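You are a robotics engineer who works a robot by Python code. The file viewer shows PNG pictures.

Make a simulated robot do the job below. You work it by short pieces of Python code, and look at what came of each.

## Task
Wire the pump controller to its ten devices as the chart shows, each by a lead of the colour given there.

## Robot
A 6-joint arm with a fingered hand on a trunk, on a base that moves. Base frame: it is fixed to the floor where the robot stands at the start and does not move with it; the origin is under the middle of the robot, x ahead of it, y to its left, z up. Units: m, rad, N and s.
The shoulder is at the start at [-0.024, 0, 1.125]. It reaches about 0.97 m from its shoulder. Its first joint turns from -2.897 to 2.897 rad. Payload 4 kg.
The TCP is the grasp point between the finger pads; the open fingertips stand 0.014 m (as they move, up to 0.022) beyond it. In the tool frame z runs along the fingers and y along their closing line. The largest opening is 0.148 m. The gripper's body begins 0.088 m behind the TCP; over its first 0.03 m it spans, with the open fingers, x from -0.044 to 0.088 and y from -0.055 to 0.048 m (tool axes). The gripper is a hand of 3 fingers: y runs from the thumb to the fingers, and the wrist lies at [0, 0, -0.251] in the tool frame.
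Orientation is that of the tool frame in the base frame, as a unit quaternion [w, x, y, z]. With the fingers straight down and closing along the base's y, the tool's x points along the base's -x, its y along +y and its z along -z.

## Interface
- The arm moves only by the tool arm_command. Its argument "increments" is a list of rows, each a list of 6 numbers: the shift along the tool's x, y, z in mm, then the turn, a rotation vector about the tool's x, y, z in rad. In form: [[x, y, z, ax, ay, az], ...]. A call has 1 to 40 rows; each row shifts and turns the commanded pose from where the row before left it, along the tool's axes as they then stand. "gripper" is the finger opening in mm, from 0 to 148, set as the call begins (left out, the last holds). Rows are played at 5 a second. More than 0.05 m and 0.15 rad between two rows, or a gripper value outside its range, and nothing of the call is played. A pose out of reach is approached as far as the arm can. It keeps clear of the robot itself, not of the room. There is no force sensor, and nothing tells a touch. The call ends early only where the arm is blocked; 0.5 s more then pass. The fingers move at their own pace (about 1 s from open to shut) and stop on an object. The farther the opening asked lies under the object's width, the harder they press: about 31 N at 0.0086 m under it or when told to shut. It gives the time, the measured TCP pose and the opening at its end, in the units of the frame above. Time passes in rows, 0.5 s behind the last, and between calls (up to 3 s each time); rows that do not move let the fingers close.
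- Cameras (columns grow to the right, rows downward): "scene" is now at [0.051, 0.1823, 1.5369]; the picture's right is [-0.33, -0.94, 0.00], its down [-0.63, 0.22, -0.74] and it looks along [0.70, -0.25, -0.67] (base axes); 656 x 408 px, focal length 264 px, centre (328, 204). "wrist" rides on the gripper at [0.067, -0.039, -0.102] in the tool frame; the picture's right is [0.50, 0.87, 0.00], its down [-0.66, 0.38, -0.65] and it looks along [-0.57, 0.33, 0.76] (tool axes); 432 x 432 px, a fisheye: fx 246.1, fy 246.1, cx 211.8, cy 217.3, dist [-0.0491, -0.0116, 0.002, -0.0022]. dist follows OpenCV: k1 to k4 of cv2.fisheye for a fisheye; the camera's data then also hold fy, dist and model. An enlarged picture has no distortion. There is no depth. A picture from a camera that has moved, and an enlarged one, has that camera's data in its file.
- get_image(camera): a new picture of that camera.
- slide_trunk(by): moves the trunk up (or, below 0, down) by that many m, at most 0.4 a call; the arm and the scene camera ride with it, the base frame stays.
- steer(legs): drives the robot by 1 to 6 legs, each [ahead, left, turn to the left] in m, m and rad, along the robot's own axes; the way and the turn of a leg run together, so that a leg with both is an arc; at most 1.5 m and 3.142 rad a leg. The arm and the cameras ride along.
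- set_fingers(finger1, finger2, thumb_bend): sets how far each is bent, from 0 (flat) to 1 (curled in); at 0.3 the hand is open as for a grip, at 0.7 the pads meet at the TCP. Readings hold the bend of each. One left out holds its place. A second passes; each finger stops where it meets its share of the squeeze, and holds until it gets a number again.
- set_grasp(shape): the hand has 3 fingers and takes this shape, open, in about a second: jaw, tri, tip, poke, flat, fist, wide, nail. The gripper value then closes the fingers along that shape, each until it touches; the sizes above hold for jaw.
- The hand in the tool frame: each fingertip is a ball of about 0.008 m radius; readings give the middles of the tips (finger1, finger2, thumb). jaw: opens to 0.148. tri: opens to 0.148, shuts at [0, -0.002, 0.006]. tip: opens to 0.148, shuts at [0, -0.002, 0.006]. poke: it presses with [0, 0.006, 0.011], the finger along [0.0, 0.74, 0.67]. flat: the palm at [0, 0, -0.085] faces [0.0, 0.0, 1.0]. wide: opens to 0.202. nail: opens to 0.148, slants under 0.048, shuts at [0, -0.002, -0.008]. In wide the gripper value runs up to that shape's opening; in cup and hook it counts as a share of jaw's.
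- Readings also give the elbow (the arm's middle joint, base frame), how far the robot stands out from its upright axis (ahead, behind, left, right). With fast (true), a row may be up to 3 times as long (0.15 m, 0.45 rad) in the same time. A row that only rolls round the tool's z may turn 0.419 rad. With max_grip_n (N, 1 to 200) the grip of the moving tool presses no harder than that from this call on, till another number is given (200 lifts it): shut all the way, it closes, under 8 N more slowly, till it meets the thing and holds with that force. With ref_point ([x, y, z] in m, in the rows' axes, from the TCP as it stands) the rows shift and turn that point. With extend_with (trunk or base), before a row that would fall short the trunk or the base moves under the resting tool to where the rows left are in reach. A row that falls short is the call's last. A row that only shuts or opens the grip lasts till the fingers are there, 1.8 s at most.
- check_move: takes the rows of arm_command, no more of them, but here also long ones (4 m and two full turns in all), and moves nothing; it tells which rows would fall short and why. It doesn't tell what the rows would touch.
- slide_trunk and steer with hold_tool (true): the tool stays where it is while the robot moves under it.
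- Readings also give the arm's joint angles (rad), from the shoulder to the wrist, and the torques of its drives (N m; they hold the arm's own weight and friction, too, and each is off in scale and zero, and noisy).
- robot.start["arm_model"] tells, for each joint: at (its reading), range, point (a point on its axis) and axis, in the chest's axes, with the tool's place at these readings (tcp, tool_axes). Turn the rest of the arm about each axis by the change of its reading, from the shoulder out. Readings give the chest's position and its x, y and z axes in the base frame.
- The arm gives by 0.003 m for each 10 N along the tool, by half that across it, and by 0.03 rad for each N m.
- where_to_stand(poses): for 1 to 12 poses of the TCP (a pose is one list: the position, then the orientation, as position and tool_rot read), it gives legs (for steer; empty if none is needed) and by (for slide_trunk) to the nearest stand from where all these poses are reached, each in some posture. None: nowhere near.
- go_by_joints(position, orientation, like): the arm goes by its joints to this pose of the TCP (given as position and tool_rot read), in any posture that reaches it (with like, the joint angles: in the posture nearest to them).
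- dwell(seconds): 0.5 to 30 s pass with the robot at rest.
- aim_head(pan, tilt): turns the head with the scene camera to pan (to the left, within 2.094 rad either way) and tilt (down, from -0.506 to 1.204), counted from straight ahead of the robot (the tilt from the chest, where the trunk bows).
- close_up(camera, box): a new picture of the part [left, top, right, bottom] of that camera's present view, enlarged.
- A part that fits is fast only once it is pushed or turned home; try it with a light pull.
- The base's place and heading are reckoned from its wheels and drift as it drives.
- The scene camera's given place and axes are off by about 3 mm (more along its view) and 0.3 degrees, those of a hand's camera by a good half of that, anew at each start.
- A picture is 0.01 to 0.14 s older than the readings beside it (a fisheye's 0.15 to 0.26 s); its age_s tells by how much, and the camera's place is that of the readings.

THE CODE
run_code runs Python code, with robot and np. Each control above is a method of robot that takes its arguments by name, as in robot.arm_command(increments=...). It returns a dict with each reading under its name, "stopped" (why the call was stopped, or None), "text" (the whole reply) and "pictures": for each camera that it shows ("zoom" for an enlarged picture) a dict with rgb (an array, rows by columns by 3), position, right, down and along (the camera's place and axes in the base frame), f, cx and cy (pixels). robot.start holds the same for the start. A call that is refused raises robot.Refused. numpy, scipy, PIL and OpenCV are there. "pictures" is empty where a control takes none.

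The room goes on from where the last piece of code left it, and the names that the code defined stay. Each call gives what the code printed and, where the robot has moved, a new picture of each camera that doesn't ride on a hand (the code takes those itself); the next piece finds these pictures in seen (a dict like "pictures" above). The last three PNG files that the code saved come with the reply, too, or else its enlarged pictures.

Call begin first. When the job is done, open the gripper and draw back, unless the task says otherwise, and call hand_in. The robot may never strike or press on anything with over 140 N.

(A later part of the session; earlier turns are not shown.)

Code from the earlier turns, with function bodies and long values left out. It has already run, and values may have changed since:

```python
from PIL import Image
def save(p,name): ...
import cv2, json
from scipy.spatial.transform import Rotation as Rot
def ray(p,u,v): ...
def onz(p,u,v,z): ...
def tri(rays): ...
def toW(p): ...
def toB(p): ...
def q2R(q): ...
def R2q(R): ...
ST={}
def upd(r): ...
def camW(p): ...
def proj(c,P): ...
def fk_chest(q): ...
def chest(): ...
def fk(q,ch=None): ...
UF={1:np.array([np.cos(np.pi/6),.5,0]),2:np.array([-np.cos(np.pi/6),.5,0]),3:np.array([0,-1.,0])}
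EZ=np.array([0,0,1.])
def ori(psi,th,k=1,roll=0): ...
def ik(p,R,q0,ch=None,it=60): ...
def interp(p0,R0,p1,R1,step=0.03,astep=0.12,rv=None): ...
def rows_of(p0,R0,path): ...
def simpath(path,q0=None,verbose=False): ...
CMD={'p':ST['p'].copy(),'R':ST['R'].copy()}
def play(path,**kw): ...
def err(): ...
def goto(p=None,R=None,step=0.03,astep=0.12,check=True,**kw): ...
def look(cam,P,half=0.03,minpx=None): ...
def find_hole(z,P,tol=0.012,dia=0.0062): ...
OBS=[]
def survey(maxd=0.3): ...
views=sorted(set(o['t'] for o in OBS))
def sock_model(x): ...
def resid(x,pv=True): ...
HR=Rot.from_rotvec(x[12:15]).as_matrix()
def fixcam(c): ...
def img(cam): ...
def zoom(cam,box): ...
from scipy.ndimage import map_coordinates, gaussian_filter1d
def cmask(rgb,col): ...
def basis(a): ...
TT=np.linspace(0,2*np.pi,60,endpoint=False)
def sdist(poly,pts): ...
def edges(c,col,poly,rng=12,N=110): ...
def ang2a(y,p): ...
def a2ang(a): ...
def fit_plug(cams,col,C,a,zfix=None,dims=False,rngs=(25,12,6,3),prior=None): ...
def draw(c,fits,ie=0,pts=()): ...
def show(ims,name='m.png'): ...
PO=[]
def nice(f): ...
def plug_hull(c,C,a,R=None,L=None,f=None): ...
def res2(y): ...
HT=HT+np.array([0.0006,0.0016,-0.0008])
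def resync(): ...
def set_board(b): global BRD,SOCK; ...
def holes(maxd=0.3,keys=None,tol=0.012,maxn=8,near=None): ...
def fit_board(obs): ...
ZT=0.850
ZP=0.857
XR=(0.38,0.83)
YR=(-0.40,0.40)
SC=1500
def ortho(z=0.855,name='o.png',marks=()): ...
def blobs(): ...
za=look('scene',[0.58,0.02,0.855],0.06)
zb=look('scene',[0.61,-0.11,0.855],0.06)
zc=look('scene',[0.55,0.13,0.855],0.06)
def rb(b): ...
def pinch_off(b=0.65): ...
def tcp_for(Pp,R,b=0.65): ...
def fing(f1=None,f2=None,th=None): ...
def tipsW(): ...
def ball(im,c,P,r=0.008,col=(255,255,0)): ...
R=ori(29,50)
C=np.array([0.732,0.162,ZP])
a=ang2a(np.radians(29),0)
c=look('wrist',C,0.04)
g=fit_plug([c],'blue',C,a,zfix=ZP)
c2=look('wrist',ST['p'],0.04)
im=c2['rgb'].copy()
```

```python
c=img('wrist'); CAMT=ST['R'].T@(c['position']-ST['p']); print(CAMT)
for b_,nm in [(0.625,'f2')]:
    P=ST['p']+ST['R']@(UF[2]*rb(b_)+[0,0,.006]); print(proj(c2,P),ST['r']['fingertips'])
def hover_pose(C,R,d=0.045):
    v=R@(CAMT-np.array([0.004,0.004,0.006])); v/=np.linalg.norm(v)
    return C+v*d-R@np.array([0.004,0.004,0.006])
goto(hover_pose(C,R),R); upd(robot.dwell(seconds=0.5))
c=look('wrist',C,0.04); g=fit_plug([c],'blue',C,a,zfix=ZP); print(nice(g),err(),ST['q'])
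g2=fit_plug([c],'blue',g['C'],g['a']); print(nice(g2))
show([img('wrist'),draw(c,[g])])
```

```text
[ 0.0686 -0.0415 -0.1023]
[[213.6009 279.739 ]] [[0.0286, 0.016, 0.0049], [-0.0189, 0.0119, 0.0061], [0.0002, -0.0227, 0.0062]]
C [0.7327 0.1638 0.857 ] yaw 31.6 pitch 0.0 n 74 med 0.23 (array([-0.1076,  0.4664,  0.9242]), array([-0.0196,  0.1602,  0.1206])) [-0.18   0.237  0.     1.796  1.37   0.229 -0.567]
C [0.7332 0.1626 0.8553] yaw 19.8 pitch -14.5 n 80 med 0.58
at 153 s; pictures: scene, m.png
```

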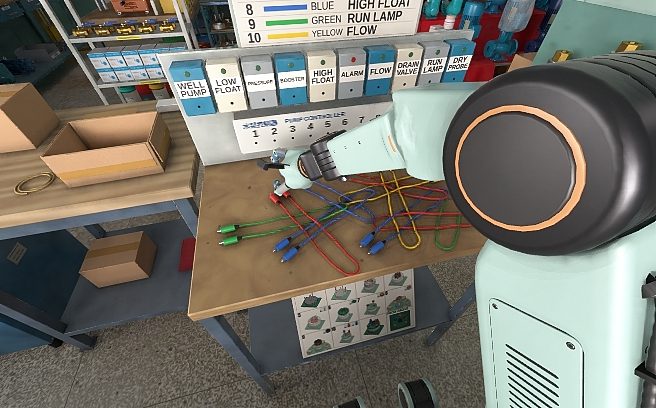

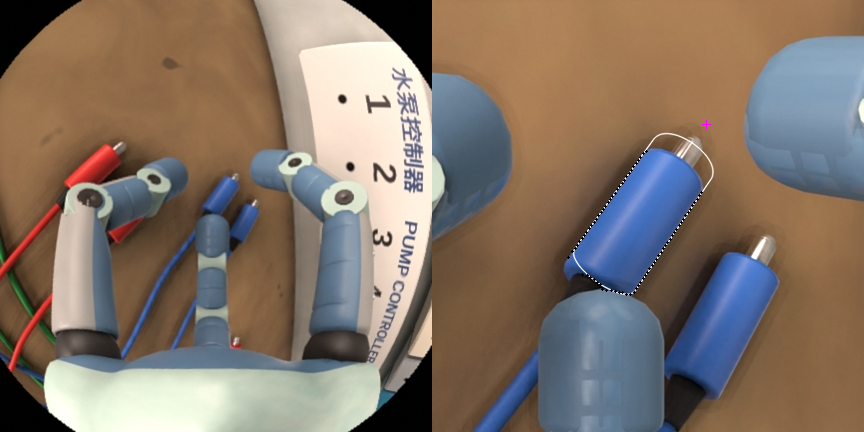

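```python
for t in views:
    o=[o for o in OBS if o['t']==t][0]; print(o['R'].T@(o['o']-o['p']))
rr=robot.get_image(camera='wrist'); print(rr.keys()); print(rr['text'])
cw=camW(rr['pictures']['wrist']); print(ST['R'].T@(cw['position']-ST['p']), ST['r']['position'],ST['r']['tool_rot'])
print(ST['R'].T@np.c_[cw['right'],cw['down'],cw['along']])
hs=cv2.cvtColor(c['rgb'],cv2.COLOR_RGB2HSV)
for uv in [(170,320),(120,380),(210,330),(40,150),(380,100),(330,120),(380,190),(200,220),(240,210),(205,275),(165,240),(300,320),(300,200)]: print(uv,hs[uv[1],uv[0]].astype(int)*[2,1,1])
show([c])
```

```text
[ 0.0666 -0.0372 -0.1021]
[ 0.0668 -0.0388 -0.1012]
[ 0.0672 -0.0379 -0.1035]
[ 0.0664 -0.0393 -0.1025]
[ 0.0659 -0.0387 -0.102 ]
[ 0.0681 -0.0382 -0.102 ]
[ 0.0654 -0.0379 -0.1023]
[ 0.0666 -0.0382 -0.1021]
[ 0.067  -0.0396 -0.1026]
[ 0.0676 -0.0385 -0.1013]
[ 0.066  -0.0373 -0.1036]
dict_keys(['stopped', 'text', 'taken', 'pictures'])
taken
[ 0.0671 -0.0401 -0.1012] [0.7227, 0.372, 0.8895] [-0.11, 0.641, 0.642, 0.407]
[[ 0.4992 -0.6551 -0.5671]
 [ 0.8665  0.3776  0.3265]
 [ 0.0002 -0.6544  0.7562]]
(170, 320) [210  71 165]
(120, 380) [210  79 113]
(210, 330) [210  83 138]
(40, 150) [208  79 103]
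(380, 100) [210  71 183]
(330, 120) [208  74 169]
(380, 190) [208  53  91]
(200, 220) [220 146 195]
(240, 210) [220 149 164]
(205, 275) [220 143 136]
(165, 240) [220 150 184]
(300, 320) [218 165 176]
(300, 200) [ 28 125 129]
at 153 s; pictures: m.png
```

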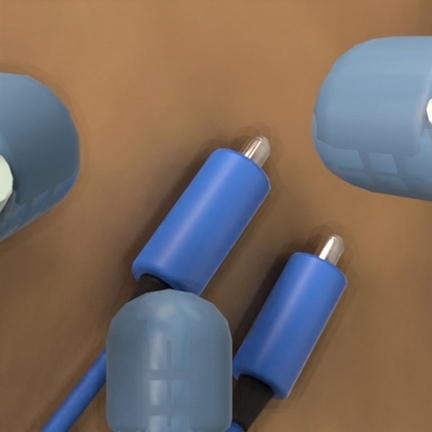

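```python
CAM0=np.array([0.0667,-0.0385,-0.1022])
M0=ST['R'].T@np.c_[cw['right'],cw['down'],cw['along']]
Ms=[]
for o in PO: Ms.append(HR.T@o['R'].T@np.c_[o['c']['right'],o['c']['down'],o['c']['along']])
M0=Rot.from_matrix(np.array(Ms+[M0])).mean().as_matrix(); print(M0)
def fixcam(c):
    c=dict(c); Rr=np.c_[c['right'],c['down'],c['along']]@M0.T
    praw=toW(ST['r']['position']); p=0.5*(praw+c['position']-Rr@CAM0)
    ST['p'],ST['R']=p,Rr
    c['position']=p+Rr@(CAM0+HT); M=Rr@HR@M0
    c['right'],c['down'],c['along']=M[:,0],M[:,1],M[:,2]; c['tp']=p.copy(); c['tR']=Rr.copy()
    return c
def fmask(rgb):
    h=cv2.cvtColor(cv2.GaussianBlur(rgb,(0,0),1.0),cv2.COLOR_RGB2HSV); H=h[...,0].astype(int)*2;S=h[...,1]/255.;V=h[...,2]
    return (((H>190)&(H<216)&(S>.14)&(S<.48))|((H>70)&(H<170)&(S>.05)&(S<.3)&(V>90))|((V<62)&(S<.4))).astype(np.uint8)
def edges(c,col,poly,rng=12,N=140):
    if '_m'+col not in c:
        m=cmask(c['rgb'],col); c['_m'+col]=cv2.morphologyEx(m,cv2.MORPH_CLOSE,np.ones((3,3),np.uint8)).astype(float); c['_f']=c['rgb'].astype(float); c['_o']=fmask(c['rgb']).astype(float)
    m=c['_m'+col]; P=np.vstack([poly,poly[:1]]); s=np.r_[0,np.cumsum(np.linalg.norm(np.diff(P,axis=0),axis=1))]
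    at=lambda t:np.c_[np.interp(t%s[-1],s,P[:,0]),np.interp(t%s[-1],s,P[:,1])]
    t=np.linspace(0,s[-1],N,endpoint=False); p=at(t); d=at(t+1.5)-at(t-1.5); n=np.c_[d[:,1],-d[:,0]]; n/=np.linalg.norm(n,axis=1)[:,None]
    n*=np.sign(np.sum(n*(p-poly.mean(0)),1))[:,None]
    ks=np.arange(-rng-5,rng+6.01,0.5); out=[]
    for pp,nn in zip(p,n):
        xy=pp+np.outer(ks,nn)
        if xy.min()<0 or xy[:,0].max()>m.shape[1]-1 or xy[:,1].max()>m.shape[0]-1: continue
        v=map_coordinates(m,xy.T[::-1],order=1)>.5
        cand=[i for i in range(9,len(ks)-12) if v[i] and not v[i+1] and v[i-7:i+1].all() and not v[i+1:i+8].any()]
        if rng>3:
            oc=map_coordinates(c['_o'],xy.T[::-1],order=1)>.5
            cand=[i for i in cand if oc[i+7:i+12].mean()<.5]
        if not cand: continue
        i=min(cand,key=lambda i:abs(ks[i]))
        pr=np.array([map_coordinates(c['_f'][...,ch],xy.T[::-1],order=1) for ch in range(3)])
        g=np.linalg.norm(gaussian_filter1d(pr,1.5,axis=1,order=1),axis=0)
        j=i-5+np.argmax(g[i-5:i+7]); den=g[j-1]-2*g[j]+g[j+1]
        off=np.clip(0.5*(g[j-1]-g[j+1])/den,-1,1) if den<0 else 0
        out.append(pp+nn*(ks[j]+.5*off))
    return np.array(out).reshape(-1,2)+0.5
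ST['camt_wrist']=None
c=look('wrist',C,0.04)
print(proj(c,ST['p']+ST['R']@(UF[2]*rb(.625)+[0,0,.006])))
m=fmask(c['rgb']); print([ (np.nonzero(m[v,60:240])[0][[0,-1]]+60) for v in (335,340,345)])
g=fit_plug([c],'blue',C,a,zfix=ZP,rngs=(35,25,12,6,3)); print(nice(g),err())
g2=fit_plug([c],'blue',g['C'],g['a']); print(nice(g2))
im=draw(c,[g])
for k in (1,2,3): ball(im,c,ST['p']+ST['R']@(UF[k]*rb(.58 if k==1 else .625)+[0,0,.006]))
show([im,m[...,None].repeat(3,2)*255])
```

```text
[[ 0.4999 -0.6556 -0.5659]
 [ 0.8661  0.3783  0.3268]
 [-0.0002 -0.6535  0.757 ]]
[[170.2968 333.303 ]]
[array([114, 239]), array([113, 239]), array([112, 239])]
C [0.73   0.1608 0.857 ] yaw 31.7 pitch 0.0 n 113 med 0.08 (array([-0.3306,  1.2135,  0.393 ]), array([-0.0406,  0.2098,  0.0528]))
C [0.7304 0.1607 0.8565] yaw 31.4 pitch -0.4 n 113 med 0.07
at 153 s; pictures: m.png
```

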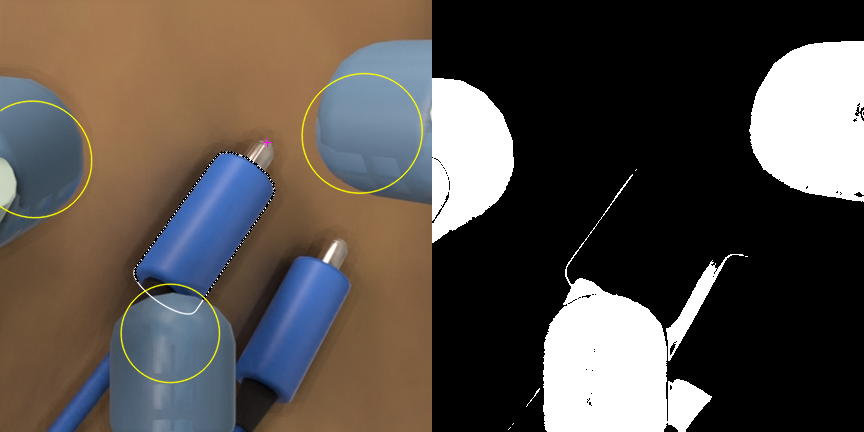

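```python
def short(r=None):
    r=r or ST['r']; return 'bend %s gap %.4f err %s %s tq %s'%(r['bend'],r['finger_gap'],np.round(err()[0],1),np.round(err()[1],2),r['joint torques'])
C,a=g['C'],g['a']; R=ori(g['yaw'],50)
Pp=C-a*0.005; Pp[2]=ZT+0.008
off=np.array([0.0,0.0005,0.0])
goto(tcp_for(Pp+[0,0,0.03],R)-off,R); print(short())
for dz in [0.012,0.007,0.004,0.002]:
    goto(tcp_for(Pp+[0,0,dz],R)-off,R); print(dz,short(), tipsW()[1:,2]-ZT)
c=look('wrist',C,0.035); g=fit_plug([c],'blue',C,a); print(nice(g))
s=look('scene',C,0.06)
show([draw(c,[g]),s])
```

```text
bend [0.57, 0.62, 0.62] gap 0.0328 err [ 0.8 -0.2 -1.2] [-0.19  0.16  0.07] tq [-0.45, -20.13, -0.01, -7.27, 0.46, -0.15, 0.07]
0.012 bend [0.57, 0.62, 0.62] gap 0.0328 err [ 0.3 -0.7  1.9] [-0.02  0.08  0.04] tq [-0.6, -19.96, 0.04, -6.94, 0.37, -0.11, 0.09] [0.0205 0.0199]
0.007 bend [0.57, 0.62, 0.62] gap 0.0328 err [-0.5 -0.8  1.4] [-0.02  0.08  0.04] tq [-0.48, -19.03, 0.07, -7.27, 0.34, -0.02, 0.11] [0.015  0.0144]
0.004 bend [0.57, 0.62, 0.62] gap 0.0328 err [ 0.8 -0.3  0.6] [-0.02  0.08  0.04] tq [-0.28, -19.2, 0.15, -7.11, 0.4, 0.08, 0.09] [0.009  0.0106]
0.002 bend [0.57, 0.62, 0.62] gap 0.0326 err [-0.1 -0.8  2.1] [-0.09  0.19  0.12] tq [0.04, -17.76, 0.12, -5.92, 0.2, -0.12, 0.06] [0.0093 0.0101]
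C [0.7302 0.1603 0.8578] yaw 31.8 pitch 0.3 n 106 med 0.07
at 156 s; pictures: scene, m.png
```

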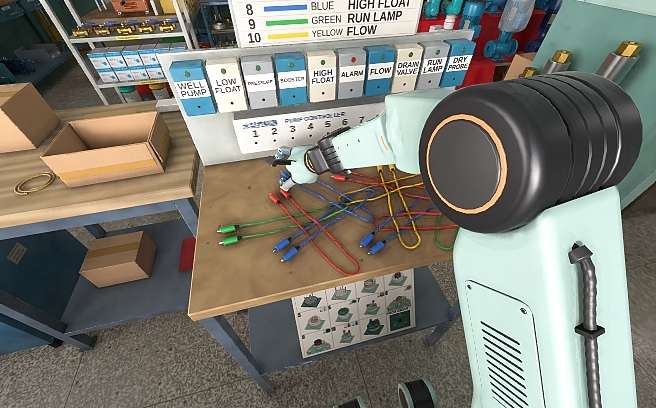

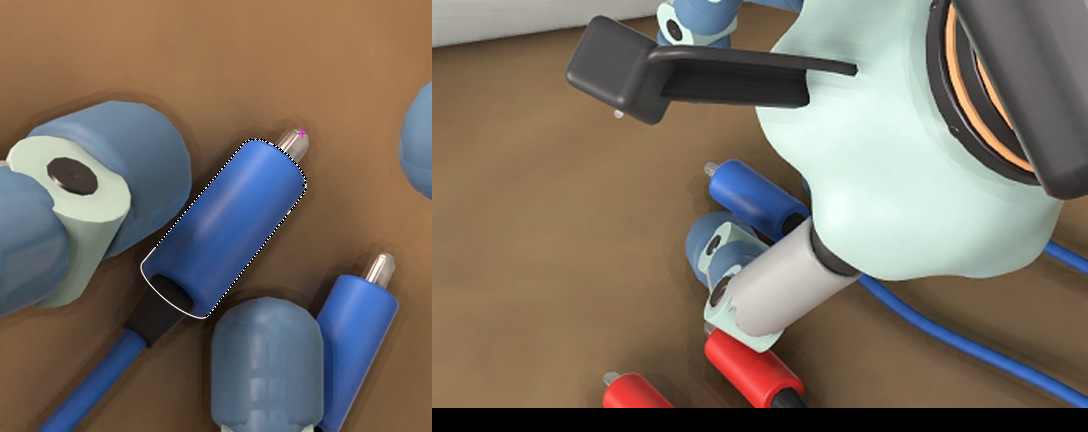

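```python
fing(None,0.645,0.645); print(short(),ST['r']['fingertips'])
fing(None,0.72,0.72); print(short(),ST['r']['fingertips'])
c=look('wrist',C,0.035); g=fit_plug([c],'blue',C,a); print(nice(g)); ims=[draw(c,[g])]
def inhand(g): return ST['R'].T@(g['C']-ST['p']), ST['R'].T@g['a']
H=inhand(g); print(H)
def meas(col,half=0.033,rngs=(25,12,6,3)):
    global H
    img_=img('wrist'); ST['cam_wrist']=img_; ST['camt_wrist']=ST['r']['time_s']
    C=ST['p']+ST['R']@H[0]; a=ST['R']@H[1]
    c=look('wrist',C+a*0.004,half); C=ST['p']+ST['R']@H[0]
    g=fit_plug([c],col,C,a,rngs=rngs); H=inhand(g); return g,c
goto(CMD['p']+[0,0,0.015],step=0.005); print(short())
g,c=meas('blue'); print(nice(g),H); ims.append(draw(c,[g]))
goto(CMD['p']+[-0.015,0,0.05],step=0.01); print(short())
g,c=meas('blue'); print(nice(g),H); ims.append(draw(c,[g]))
show(ims)
```

```text
bend [0.57, 0.64, 0.64] gap 0.0290 err [ 0.7 -0.8  0.9] [-0.19  0.16  0.07] tq [-0.38, -20.28, 0.01, -7.38, 0.37, 0.04, 0.09] [[0.0286, 0.016, 0.0049], [-0.0175, 0.0096, 0.0061], [-0.0002, -0.0179, 0.0062]]
bend [0.57, 0.69, 0.75] gap 0.0167 err [0.4 0.7 1.6] [-0.19  0.16  0.07] tq [-0.35, -19.8, -0.03, -7.57, 0.43, 0.02, 0.06] [[0.0286, 0.016, 0.0049], [-0.0063, 0.0087, 0.0069], [-0.0001, 0.0018, -0.0014]]
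C [0.7331 0.1634 0.8559] yaw 43.5 pitch 0.9 n 59 med 0.05
(array([-0.0058, -0.0043,  0.0162]), array([0.6596, 0.146 , 0.7373]))
bend [0.57, 0.69, 0.72] gap 0.0193 err [ 0.7 -0.5  1.3] [-0.19  0.16  0.07] tq [-0.29, -19.21, 0.18, -7.43, 0.3, 0.05, 0.12]
C [0.7333 0.1627 0.8706] yaw 43.5 pitch 1.0 n 0 med 9.00 (array([-0.0058, -0.0043,  0.0162]), array([0.6596, 0.146 , 0.7373]))
bend [0.57, 0.69, 0.72] gap 0.0193 err [1.6 1.3 0.7] [-0.19  0.16  0.07] tq [-0.02, -18.88, -0.06, -7.24, 0.46, -0.15, 0.06]
C [0.7184 0.1639 0.9205] yaw 43.5 pitch 1.0 n 0 med 9.00 (array([-0.0058, -0.0043,  0.0162]), array([0.6596, 0.146 , 0.7373]))
at 162 s; pictures: scene, m.png
```

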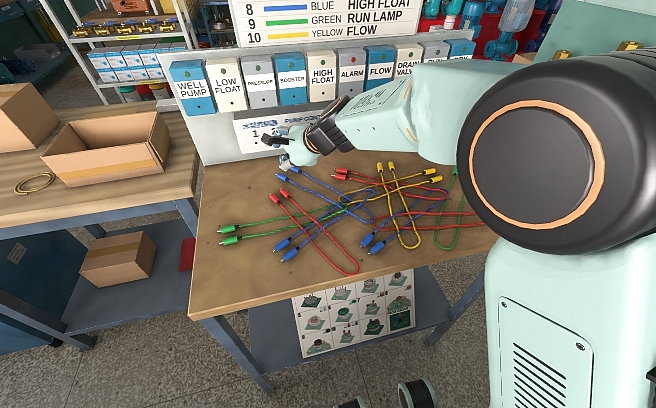

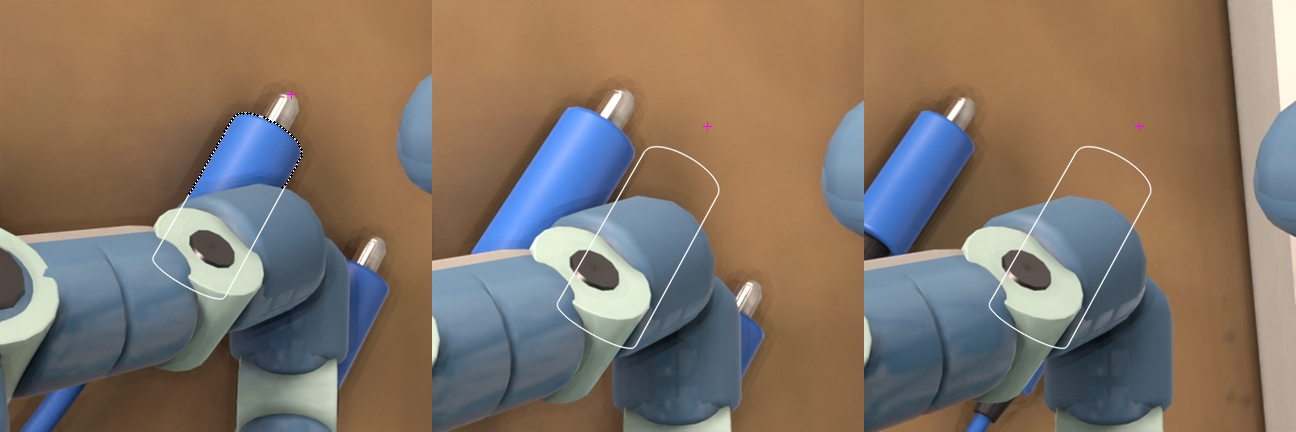

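```python
def pinch_off(b=0.645): return -UF[1]*0.5*rb(b)+np.array([0,0,0.006])
def tcp_for(Pp,R,b=0.645): return np.array(Pp)-R@pinch_off(b)
def refresh():
    c=img('wrist'); ST['cam_wrist']=c; ST['camt_wrist']=ST['r']['time_s']; return c
def see_plug(col,C,yaw,half=0.04,free=False):
    refresh(); c=look('wrist',C,half); g=fit_plug([c],col,C,ang2a(np.radians(yaw),0),zfix=ZP,rngs=(35,25,12,6,3))
    if free: g=fit_plug([c],col,g['C'],g['a'])
    return g,c
fing(0.58,0.61,0.61)
C=np.array([0.733,0.163,ZP]); R=ori(40,35)
goto(hover_pose(C,R,0.04),R)
g,c=see_plug('blue',C,42); print(nice(g),short()); ims=[draw(c,[g])]
C,a=g['C'],g['a']; R=ori(g['yaw'],35); Pp=C-a*0.001; Pp[2]=ZT+0.0095
fing(0.58,0.62,0.62)
goto(tcp_for(Pp+[0,0,0.025],R),R); print(short())
for dz in [0.006,0.002,0.0,-0.001]:
    goto(tcp_for(Pp+[0,0,dz],R),R); refresh(); print(dz,short(), tipsW()[1:,2]-ZT)
g,c=see_plug('blue',C,g['yaw'],0.033,True); print(nice(g)); ims.append(draw(c,[g])); H=inhand(g)
show(ims)
```

```text
C [0.7251 0.1707 0.857 ] yaw 29.3 pitch 0.0 n 25 med 1.27 bend [0.57, 0.61, 0.62] gap 0.0336 err [-0.8  0.4 -0.4] [-0.01  0.18 -0.04] tq [-0.79, -20.12, 0.2, -7.77, 0.37, -0.29, 0.06]
bend [0.57, 0.62, 0.63] gap 0.0324 err [0.7 0.5 0.6] [ 0.03 -0.08  0.15] tq [-0.8, -21.67, 0.14, -7.28, 0.21, -0.55, 0.08]
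0.006 bend [0.57, 0.62, 0.63] gap 0.0324 err [ 1.3 -0.6  0.4] [ 0.04 -0.16  0.21] tq [-0.64, -21.21, 0.14, -7.4, 0.23, -0.44, 0.04] [0.0144 0.0144]
0.002 bend [0.57, 0.62, 0.63] gap 0.0320 err [0.9 0.2 0.5] [ 0.06 -0.09  0.19] tq [-0.42, -20.27, 0.4, -7.42, 0.18, -0.34, 0.07] [0.0105 0.0105]
0.0 bend [0.57, 0.62, 0.62] gap 0.0323 err [-0.5  0.2  2.7] [ 0.15 -0.09  0.21] tq [0.05, -17.76, 0.05, -5.98, 0.05, -0.33, 0.0] [0.0106 0.0107]
-0.001 bend [0.57, 0.63, 0.6] gap 0.0331 err [-0.2 -0.6  1.5] [ 0.15 -0.09  0.14] tq [-0.78, -18.4, 0.23, -5.61, 0.06, -0.13, 0.11] [0.0098 0.01  ]
C [0.726  0.1713 0.8567] yaw 41.5 pitch 1.2 n 125 med 0.10
at 168 s; pictures: scene, m.png
```

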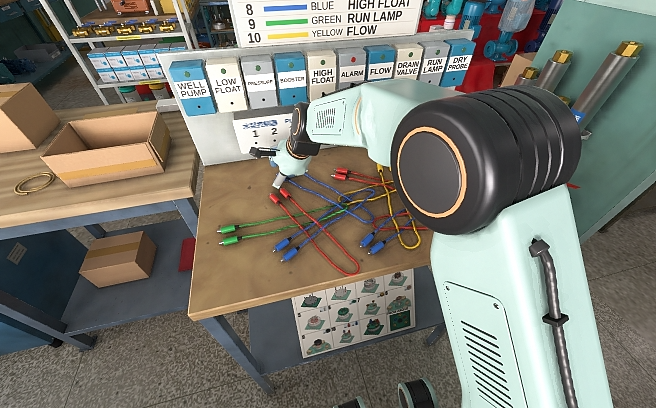

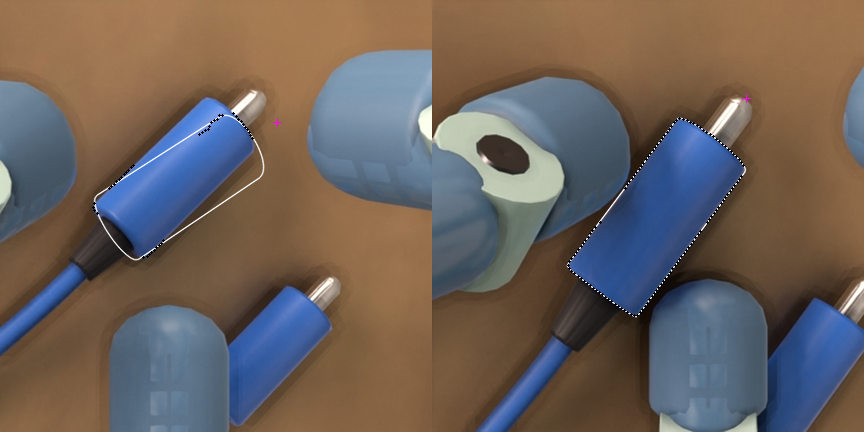

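```python
def blob_init(c,col,C,yaw,z=None):
    z=ZP if z is None else z
    m=cv2.morphologyEx(cmask(c['rgb'],col),cv2.MORPH_CLOSE,np.ones((5,5),np.uint8))
    s=c['f']/((C-c['position'])@c['along']); k=int(0.0085*s)|1
    m=cv2.morphologyEx(m,cv2.MORPH_OPEN,cv2.getStructuringElement(cv2.MORPH_ELLIPSE,(k,k)))
    n,lab,st,ce=cv2.connectedComponentsWithStats(m); best=None
    for i in range(1,n):
        P=onz(c,ce[i,0]+.5,ce[i,1]+.5,z); d=np.linalg.norm(P[:2]-C[:2])
        if st[i,4]>0.00015*s*s and (best is None or d<best[0]): best=(d,i,P)
    if best is None: return C,yaw
    mm=(lab==best[1]).astype(np.uint8); sc=[]
    for y in np.arange(yaw-45,yaw+46,3):
        t=np.zeros_like(mm); cv2.fillConvexPoly(t,np.round(plug_hull(c,best[2],ang2a(np.radians(y),0))).astype(np.int32),1)
        sc.append(((t&mm).sum()/(t|mm).sum(),y))
    return best[2],max(sc)[1]
def see_plug(col,C,yaw,half=0.04,free=False):
    refresh(); c=look('wrist',C,half); C1,y1=blob_init(c,col,np.array(C),yaw)
    g=fit_plug([c],col,C1,ang2a(np.radians(y1),0),zfix=ZP,rngs=(20,12,6,3))
    if free: g=fit_plug([c],col,g['C'],g['a'],rngs=(10,5,3))
    return g,c
C,a=g['C'],ang2a(np.radians(g['yaw']),0); R=ori(g['yaw'],35); Pp=C-a*0.002; Pp[2]=ZT+0.0095
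goto(CMD['p']+[0,0,0.006]); goto(tcp_for(Pp+[0,0,0.005],R),R); fing(0.58,0.625,0.625); goto(tcp_for(Pp+[0,0,0.001],R),R)
g,c=see_plug('blue',C,g['yaw'],0.033,True); print(nice(g),short()); ims=[draw(c,[g])]; H=inhand(g)
for b in [0.64,0.65,0.66]:
    fing(None,b,b); goto(CMD['p']+[0,0,-0.0005]); g,c=meas('blue'); print(b,nice(g),short(),ST['r']['fingertips'][1:],tipsW()[1:,2]-ZT); ims.append(draw(c,[g]))
show(ims)
```

```text
C [0.7258 0.1717 0.8537] yaw 42.2 pitch 2.2 n 104 med 0.11 bend [0.57, 0.62, 0.62] gap 0.0323 err [ 0.  -0.2  0.6] [-0.17 -0.12  0.18] tq [-0.19, -21.85, -0.01, -6.87, 0.34, -0.25, 0.01]
0.64 C [0.7277 0.1701 0.8561] yaw 43.2 pitch 2.5 n 94 med 0.12 bend [0.57, 0.64, 0.65] gap 0.0292 err [ 0.8 -1.   0.8] [-0.16 -0.04  0.19] tq [0.0, -21.29, 0.14, -6.74, 0.32, -0.29, 0.02] [[-0.0173, 0.0096, 0.0068], [-0.0003, -0.0186, 0.0059]] [0.0096 0.0106]
0.65 C [0.728  0.17   0.8563] yaw 43.2 pitch 2.3 n 93 med 0.12 bend [0.57, 0.65, 0.65] gap 0.0284 err [ 0.9 -1.1  0.8] [-0.17 -0.02  0.18] tq [-0.55, -21.92, -0.02, -7.45, 0.43, -0.36, 0.1] [[-0.0154, 0.0081, 0.0056], [0.0004, -0.0177, 0.0063]] [0.0105 0.0103]
0.66 C [0.7277 0.1707 0.8567] yaw 44.4 pitch 0.6 n 74 med 0.14 bend [0.57, 0.67, 0.64] gap 0.0278 err [ 0.9 -1.1  1.3] [-0.17 -0.02  0.18] tq [-0.64, -22.01, 0.11, -7.58, 0.4, -0.3, 0.08] [[-0.0132, 0.007, 0.0062], [-0.0006, -0.0165, 0.0047]] [0.0108 0.0115]
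at 175 s; pictures: scene, m.png
```

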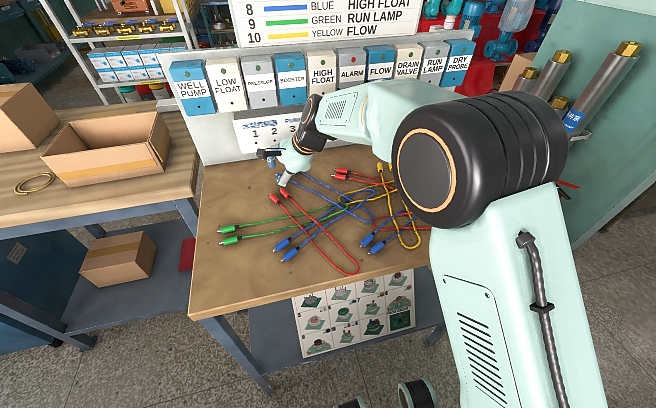

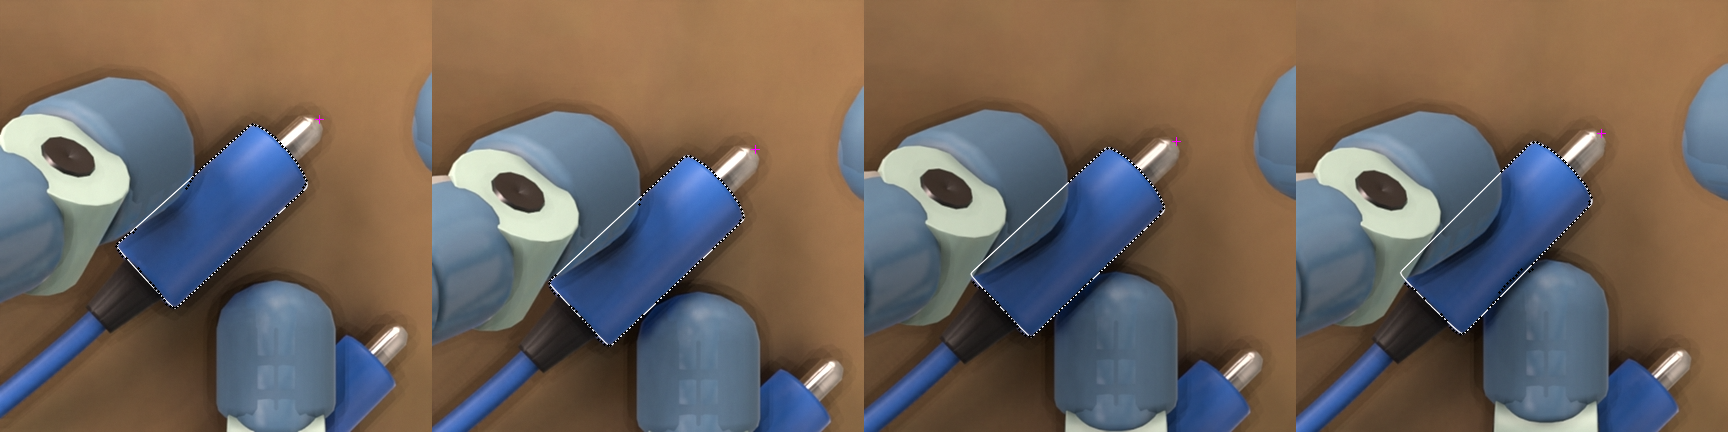

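```python
ims=[]
for dz in [0.004,0.008]:
    goto(CMD['p']+[0,0,dz],step=0.002); g,c=meas('blue'); print(nice(g),H,short(),ST['r']['fingertips'][1:]); ims.append(draw(c,[g]))
show(ims)
```

```text
C [0.7275 0.1725 0.8601] yaw 46.2 pitch 1.0 n 89 med 0.13 (array([-0.0078, -0.0053,  0.0099]), array([0.7557, 0.3445, 0.557 ])) bend [0.57, 0.67, 0.64] gap 0.0277 err [2.  0.8 0.5] [-0.14 -0.12  0.12] tq [-0.57, -22.15, 0.07, -7.98, 0.34, -0.32, 0.1] [[-0.0132, 0.007, 0.0062], [-0.0003, -0.0168, 0.0035]]
C [0.7268 0.1727 0.8681] yaw 45.4 pitch 0.5 n 91 med 0.18 (array([-0.008 , -0.0053,  0.0102]), array([0.7443, 0.3575, 0.5641])) bend [0.57, 0.67, 0.64] gap 0.0277 err [1.2 1.1 0.8] [-0.25 -0.12  0.24] tq [-0.37, -22.03, 0.09, -7.81, 0.36, -0.28, 0.11] [[-0.0131, 0.0051, 0.0061], [-0.0003, -0.0168, 0.0035]]
at 177 s; pictures: scene, m.png
```

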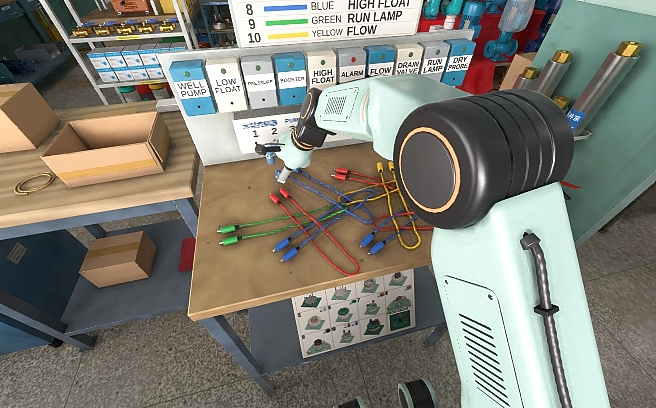

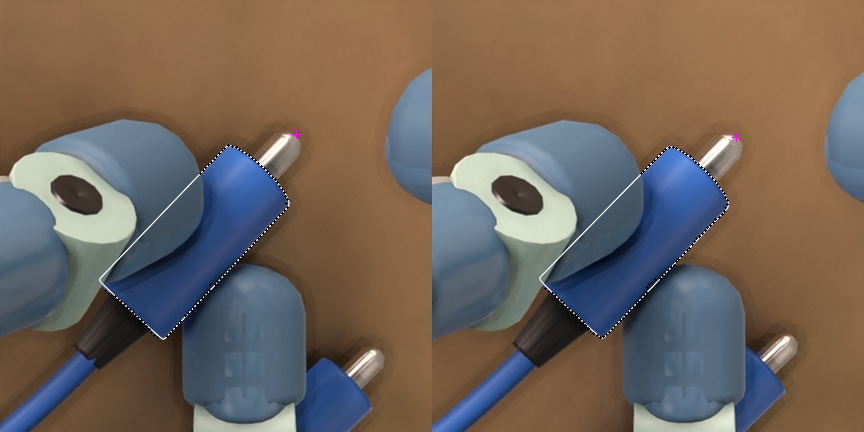

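```python
def rel():
    C,a=H; u=UF[1]; v=np.cross(EZ,u); F=np.array(ST['r']['fingertips']); pc=(F[1]+F[2])/2; d=C-pc
    up=np.cross(v,a); up/=np.linalg.norm(up)
    return 'th_rel %.1f side %.1f | centre ahead of pinch %.1f above %.1f lat %.1f'%(np.degrees(np.arctan2(a[2],a@u)),np.degrees(np.arcsin(a@v)),d@a*1000,d@up*1000,d@v*1000)
print(rel())
goto(CMD['p']+[-0.01,-0.008,0.012],ori(42,45),step=0.004)
ims=[]
for b in [0.64,0.66,0.68,0.70]:
    fing(b); g,c=meas('blue'); print(b,nice(g),rel(),ST['r']['bend'],ST['r']['fingertips']); ims.append(draw(c,[g]))
show(ims)
```

```text
th_rel 34.4 side -3.6 | centre ahead of pinch 2.3 above -4.9 lat 1.1
0.64 C [0.7264 0.169  0.8565] yaw 44.5 pitch 1.8 n 34 med 0.08 th_rel 43.2 side -2.2 | centre ahead of pinch 10.1 above -29.1 lat 1.5 [0.64, 0.66, 0.66] [[0.0171, 0.0103, 0.0065], [-0.0134, 0.0081, 0.0056], [0.0, -0.0154, 0.006]]
0.66 C [0.7265 0.1689 0.8564] yaw 44.5 pitch 1.9 n 33 med 0.08 th_rel 43.1 side -2.3 | centre ahead of pinch 10.1 above -29.2 lat 1.5 [0.66, 0.66, 0.66] [[0.0131, 0.0076, 0.0065], [-0.0134, 0.0081, 0.0056], [0.0, -0.0154, 0.006]]
0.68 C [0.7264 0.169  0.8566] yaw 44.4 pitch 1.8 n 33 med 0.06 th_rel 43.2 side -2.2 | centre ahead of pinch 10.0 above -29.0 lat 1.4 [0.68, 0.66, 0.66] [[0.01, 0.0059, 0.0061], [-0.0134, 0.0081, 0.0056], [0.0, -0.0154, 0.006]]
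0.7 C [0.7265 0.169  0.8563] yaw 44.5 pitch 1.9 n 34 med 0.07 th_rel 43.1 side -2.2 | centre ahead of pinch 10.1 above -29.3 lat 1.5 [0.7, 0.66, 0.66] [[0.0071, 0.004, 0.0059], [-0.0134, 0.0081, 0.0056], [0.0, -0.0154, 0.006]]
at 182 s; pictures: scene, m.png
```

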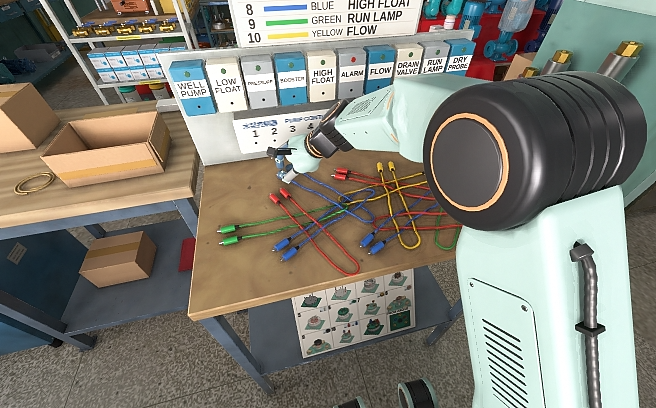

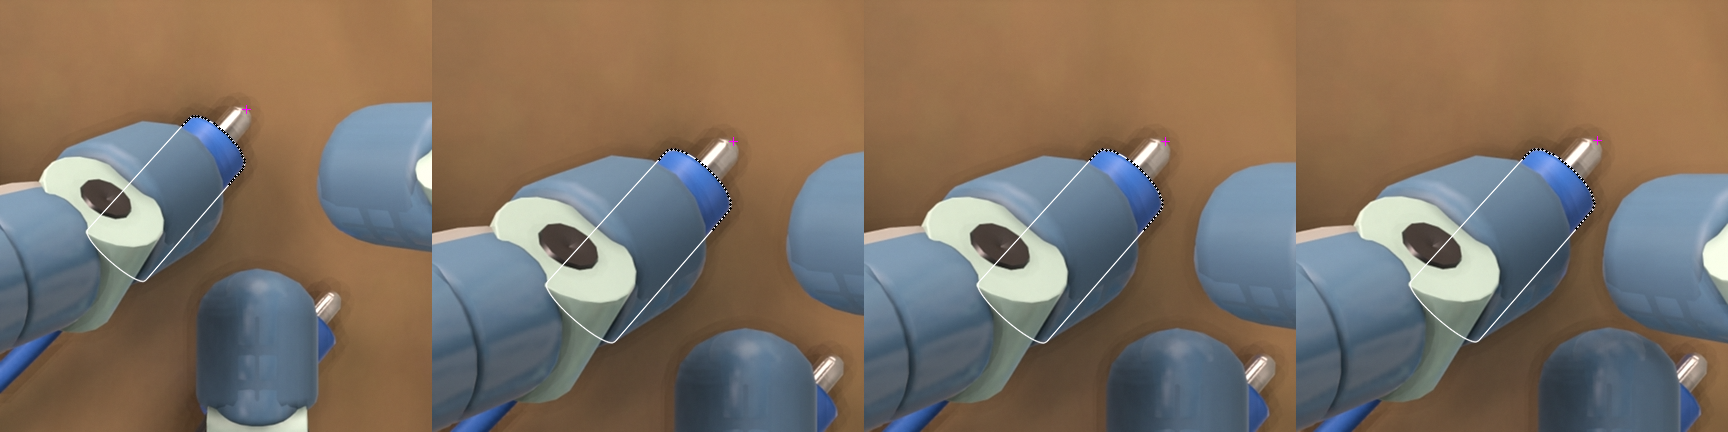

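```python
fing(0.6,0.62,0.62)
goto(CMD['p']+[-0.03,0,0.05]); goto([0.66,0.30,0.92],ori(0,10))
def tq(): return np.array(ST['r']['joint torques'])
def probe(R,P0,zs):
    out=[]
    for z in zs:
        F=np.array(ST['r']['fingertips'])@R.T; low=F[1:,2].mean()
        goto([P0[0],P0[1],ZT+z-low],R,step=0.01); refresh()
        out.append((z*1000,round(err()[0][2],1),np.round((tipsW()[1:,2].mean()-ZT)*1000,1),tq()[1],tq()[3]))
        if len(out)>1 and tq()[3]-out[0][4]>2.5: break
    goto(CMD['p']+[0,0,0.02])
    for o in out: print('  ',[float(v) for v in o])
for th in [0,20]:
    fing(0.55 if th else 0.62,0.645,0.645); print('th',th)
    goto([0.66,0.30,0.89],ori(0,th)); probe(ori(0,th),[0.66,0.30],[.013,.011,.010,.009,.008,.007,.006])
goto([0.66,0.30,0.89],ori(0,0)); robot.set_grasp(shape='nail'); goto(gripper=24); upd(robot.dwell(seconds=1.5)); print('nail',ST['r']['fingertips'])
probe(ori(0,0),[0.66,0.30],[.018,.015,.013,.011,.010,.009,.008,.007,.006])
goto([0.50,0.26,1.12],ori(0,0)); upd(robot.aim_head(pan=0.15,tilt=0.45))
s=look('scene',ST['p'],0.04); show([s,look('wrist',ST['p'],0.035)])
```

```text
th 0
   [13.0, -0.4, 12.6, -26.96, -7.02]
   [11.0, 0.3, 11.3, -26.73, -7.1]
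   [10.0, 0.7, 10.7, -26.95, -6.98]
   [9.0, -0.1, 8.9, -26.65, -7.66]
   [8.0, 0.2, 8.4, -25.93, -6.82]
   [7.0, 1.4, 8.4, -23.26, -5.7]
   [6.0, 2.2, 8.3, -22.91, -6.06]
th 20
   [13.0, 0.7, 13.7, -23.25, -7.33]
   [11.0, -0.1, 10.9, -22.14, -7.68]
   [10.0, 0.1, 10.2, -22.58, -7.23]
   [9.0, 0.7, 9.7, -21.52, -6.87]
   [8.0, 1.9, 9.9, -21.28, -6.19]
   [7.0, 3.0, 10.1, -18.87, -5.43]
   [6.0, 5.2, 11.2, -18.12, -4.96]
nail [[0.0172, 0.0101, -0.0074], [-0.0171, 0.0101, -0.0084], [0.0, -0.019, -0.0082]]
   [18.0, 0.7, 18.7, -26.77, -6.92]
   [15.0, -0.1, 14.9, -27.01, -7.24]
   [13.0, 1.5, 14.5, -26.9, -6.97]
   [11.0, -0.0, 11.1, -26.81, -7.31]
   [10.0, -0.1, 10.0, -26.76, -7.17]
   [9.0, 0.1, 9.1, -26.5, -7.16]
   [8.0, 0.4, 8.5, -26.08, -7.03]
   [7.0, 1.2, 8.3, -25.91, -6.84]
   [6.0, 2.1, 7.9, -23.38, -6.35]
at 217 s; pictures: scene, m.png
```

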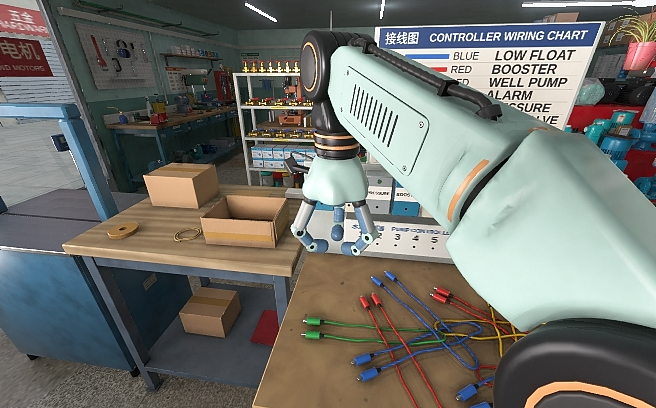

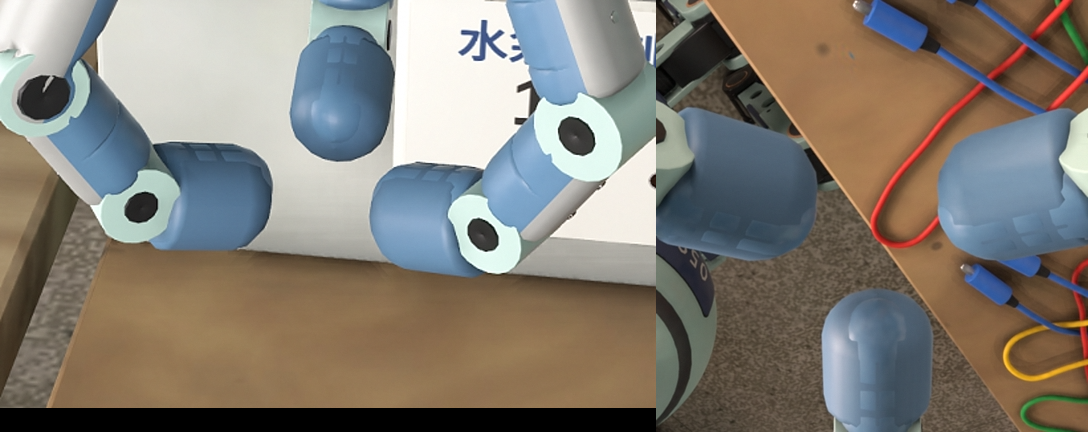

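```python
upd(robot.aim_head(pan=-0.25,tilt=0.8))
robot.set_grasp(shape='jaw')
TIPH=lambda th: np.interp(th,[0,20,35,50],[0.0084,0.0098,0.0104,0.0098])
def approach(col,C,yaw,th,back=0.002,f1=0.56,bo=0.62,hy=None):
    global H
    C=np.array([C[0],C[1],ZP]); R=ori(yaw if hy is None else hy,th)
    p=hover_pose(C,R,0.04)
    if np.linalg.norm(p[:2]-CMD['p'][:2])>0.06:
        goto([p[0],p[1],max(CMD['p'][2],0.92)],R)
    goto(p,R); fing(f1,0.6,0.6)
    g,c=see_plug(col,C,yaw); print('hover',nice(g))
    if g['n']<45 or g['med']>0.4: show([draw(c,[g]),img('wrist')]); raise RuntimeError('bad fit')
    dy=g['yaw']-yaw; C,a=g['C'],g['a']; R=ori(g['yaw'] if hy is None else hy+dy,th); Pp=C-a*back; Pp[2]=ZT+TIPH(th)
    fing(f1,bo,bo)
    goto(tcp_for(Pp+[0,0,0.022],R),R); goto(tcp_for(Pp+[0,0,0.0025],R),R,step=0.01)
    g,c=see_plug(col,C,g['yaw'],0.033); H=inhand(g); print('down',nice(g),short())
    return g,c,R
g,c,R=approach('red',[0.650,0.203],24,0); ims=[draw(c,[g])]
Pp=g['C']-g['a']*0.002; Pp[2]=ZT+0.0082
goto(CMD['p']+tcp_for(Pp,R)-ST['p'],R)
for b in [0.65,0.665,0.68]:
    fing(None,b,b); g,c=meas('red'); print(b,nice(g),rel(),ST['r']['bend'],ST['r']['fingertips'][1:]); ims.append(draw(c,[g]))
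show(ims)
```

```text
[[-0.5999  0.4028  0.      0.6002 -0.1377  1.9458  1.501 ]
 [-0.5542  0.6249  0.      0.1694 -0.1409  2.1474  1.3459]
 [-0.5123  0.6399  0.      0.1694 -0.1246  2.1273  1.2337]
 [-0.4738  0.655   0.      0.1694 -0.1104  2.1072  1.1227]
 [-0.4385  0.67    0.      0.1694 -0.0981  2.0875  1.013 ]]
Traceback (most recent call last):
  File "code32", line 19, in <module>
    g,c,R=approach('red',[0.650,0.203],24,0); ims=[draw(c,[g])]
          ~~~~~~~~^^^^^^^^^^^^^^^^^^^^^^^^^^
  File "code32", line 10, in approach
    goto([p[0],p[1],max(CMD['p'][2],0.92)],R)
    ~~~~^^^^^^^^^^^^^^^^^^^^^^^^^^^^^^^^^^^^^
  File "code8", line 59, in goto
    if not ok: print(qs); raise RuntimeError('path not ok')
                          ^^^^^^^^^^^^^^^^^^^^^^^^^^^^^^^^^
RuntimeError: path not ok
at 219 s; pictures: scene
```

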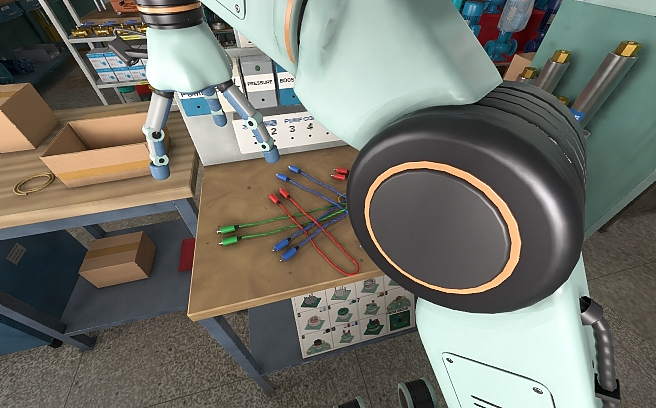

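```python
goto([0.55,0.24,0.95],ori(10,0),gripper=60)
g,c,R=approach('red',[0.650,0.203],24,0); ims=[draw(c,[g])]
Pp=g['C']-g['a']*0.002; Pp[2]=ZT+0.0082
goto(CMD['p']+tcp_for(Pp,R)-ST['p'],R)
for b in [0.65,0.665,0.68]:
    fing(None,b,b); g,c=meas('red'); print(b,nice(g),rel(),ST['r']['bend'],ST['r']['fingertips'][1:]); ims.append(draw(c,[g]))
show(ims)
```

```text
hover C [0.646  0.2014 0.857 ] yaw 25.6 pitch 0.0 n 131 med 0.22
down C [0.6454 0.2037 0.857 ] yaw 24.2 pitch 0.0 n 61 med 0.91 bend [0.56, 0.62, 0.62] gap 0.0345 err [-0.3 -0.8  0.9] [-0.24  0.15  0.14] tq [-1.24, -24.24, 0.29, -7.06, 0.03, -0.09, 0.1]
0.65 C [0.6459 0.2038 0.8569] yaw 29.1 pitch -0.6 n 100 med 0.05 th_rel 0.6 side -3.4 | centre ahead of pinch 2.7 above -2.0 lat -2.0 [0.56, 0.64, 0.63] [[-0.0188, 0.0104, 0.0046], [-0.0002, -0.0179, 0.0056]]
0.665 C [0.6468 0.204  0.8589] yaw 31.0 pitch -0.8 n 92 med 0.11 th_rel 0.9 side -5.3 | centre ahead of pinch 1.7 above -1.3 lat 0.5 [0.56, 0.67, 0.65] [[-0.013, 0.0071, 0.0045], [-0.0002, -0.0171, 0.0054]]
0.68 C [0.6484 0.2027 0.8581] yaw 27.0 pitch -0.5 n 80 med 0.14 th_rel 0.2 side -1.2 | centre ahead of pinch 0.8 above -2.7 lat 0.9 [0.56, 0.66, 0.67] [[-0.0109, 0.0086, 0.0081], [0.0006, -0.0116, 0.0048]]
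at 232 s; pictures: scene, m.png
```

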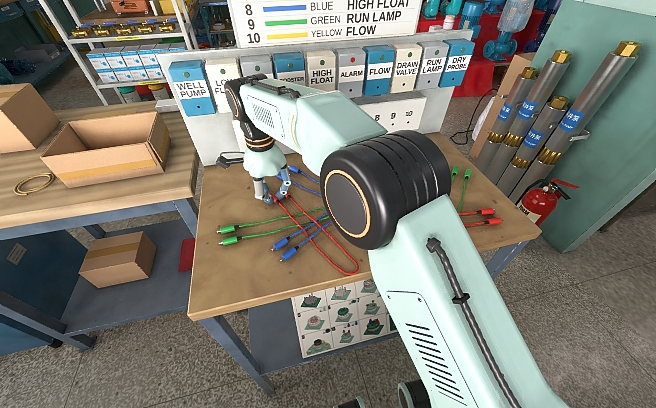

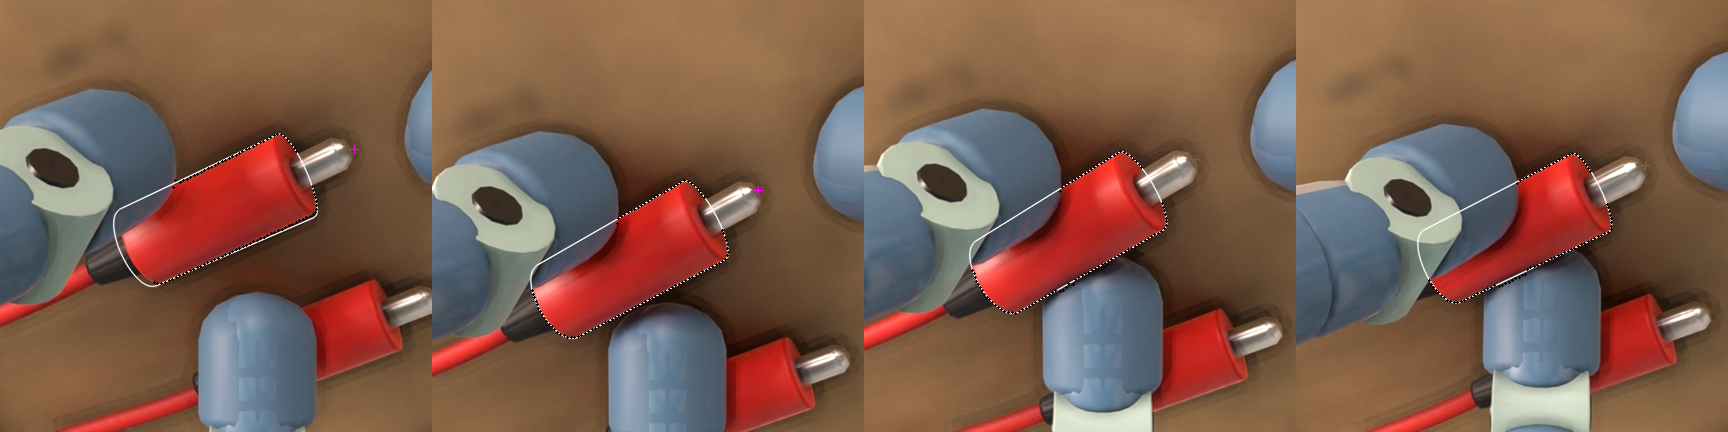

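```python
ims=[]
goto(CMD['p']+[0,0,0.012],step=0.004); g,c=meas('red'); print(nice(g),rel(),ST['r']['bend'],ST['r']['fingertips'][1:]); ims.append(draw(c,[g]))
for i in range(2):
    upd(robot.dwell(seconds=4)); g,c=meas('red'); print(nice(g),rel(),ST['r']['bend'],ST['r']['fingertips'][1:]); ims.append(draw(c,[g]))
show(ims)
```

```text
C [0.6517 0.203  0.8683] yaw 29.6 pitch 0.8 n 82 med 0.16 th_rel -1.1 side -3.8 | centre ahead of pinch 1.1 above -2.5 lat 0.3 [0.56, 0.66, 0.67] [[-0.0106, 0.0109, 0.008], [-0.0002, -0.0107, 0.0048]]
C [0.6516 0.2029 0.8681] yaw 29.6 pitch 0.9 n 82 med 0.17 th_rel -1.1 side -3.8 | centre ahead of pinch 1.2 above -2.4 lat 0.3 [0.56, 0.66, 0.67] [[-0.0106, 0.0109, 0.008], [-0.0002, -0.0107, 0.0048]]
C [0.6516 0.2029 0.8681] yaw 29.7 pitch 1.0 n 80 med 0.16 th_rel -1.2 side -3.9 | centre ahead of pinch 1.2 above -2.4 lat 0.3 [0.56, 0.66, 0.67] [[-0.0106, 0.0109, 0.008], [-0.0002, -0.0107, 0.0048]]
at 241 s; pictures: scene, m.png
```

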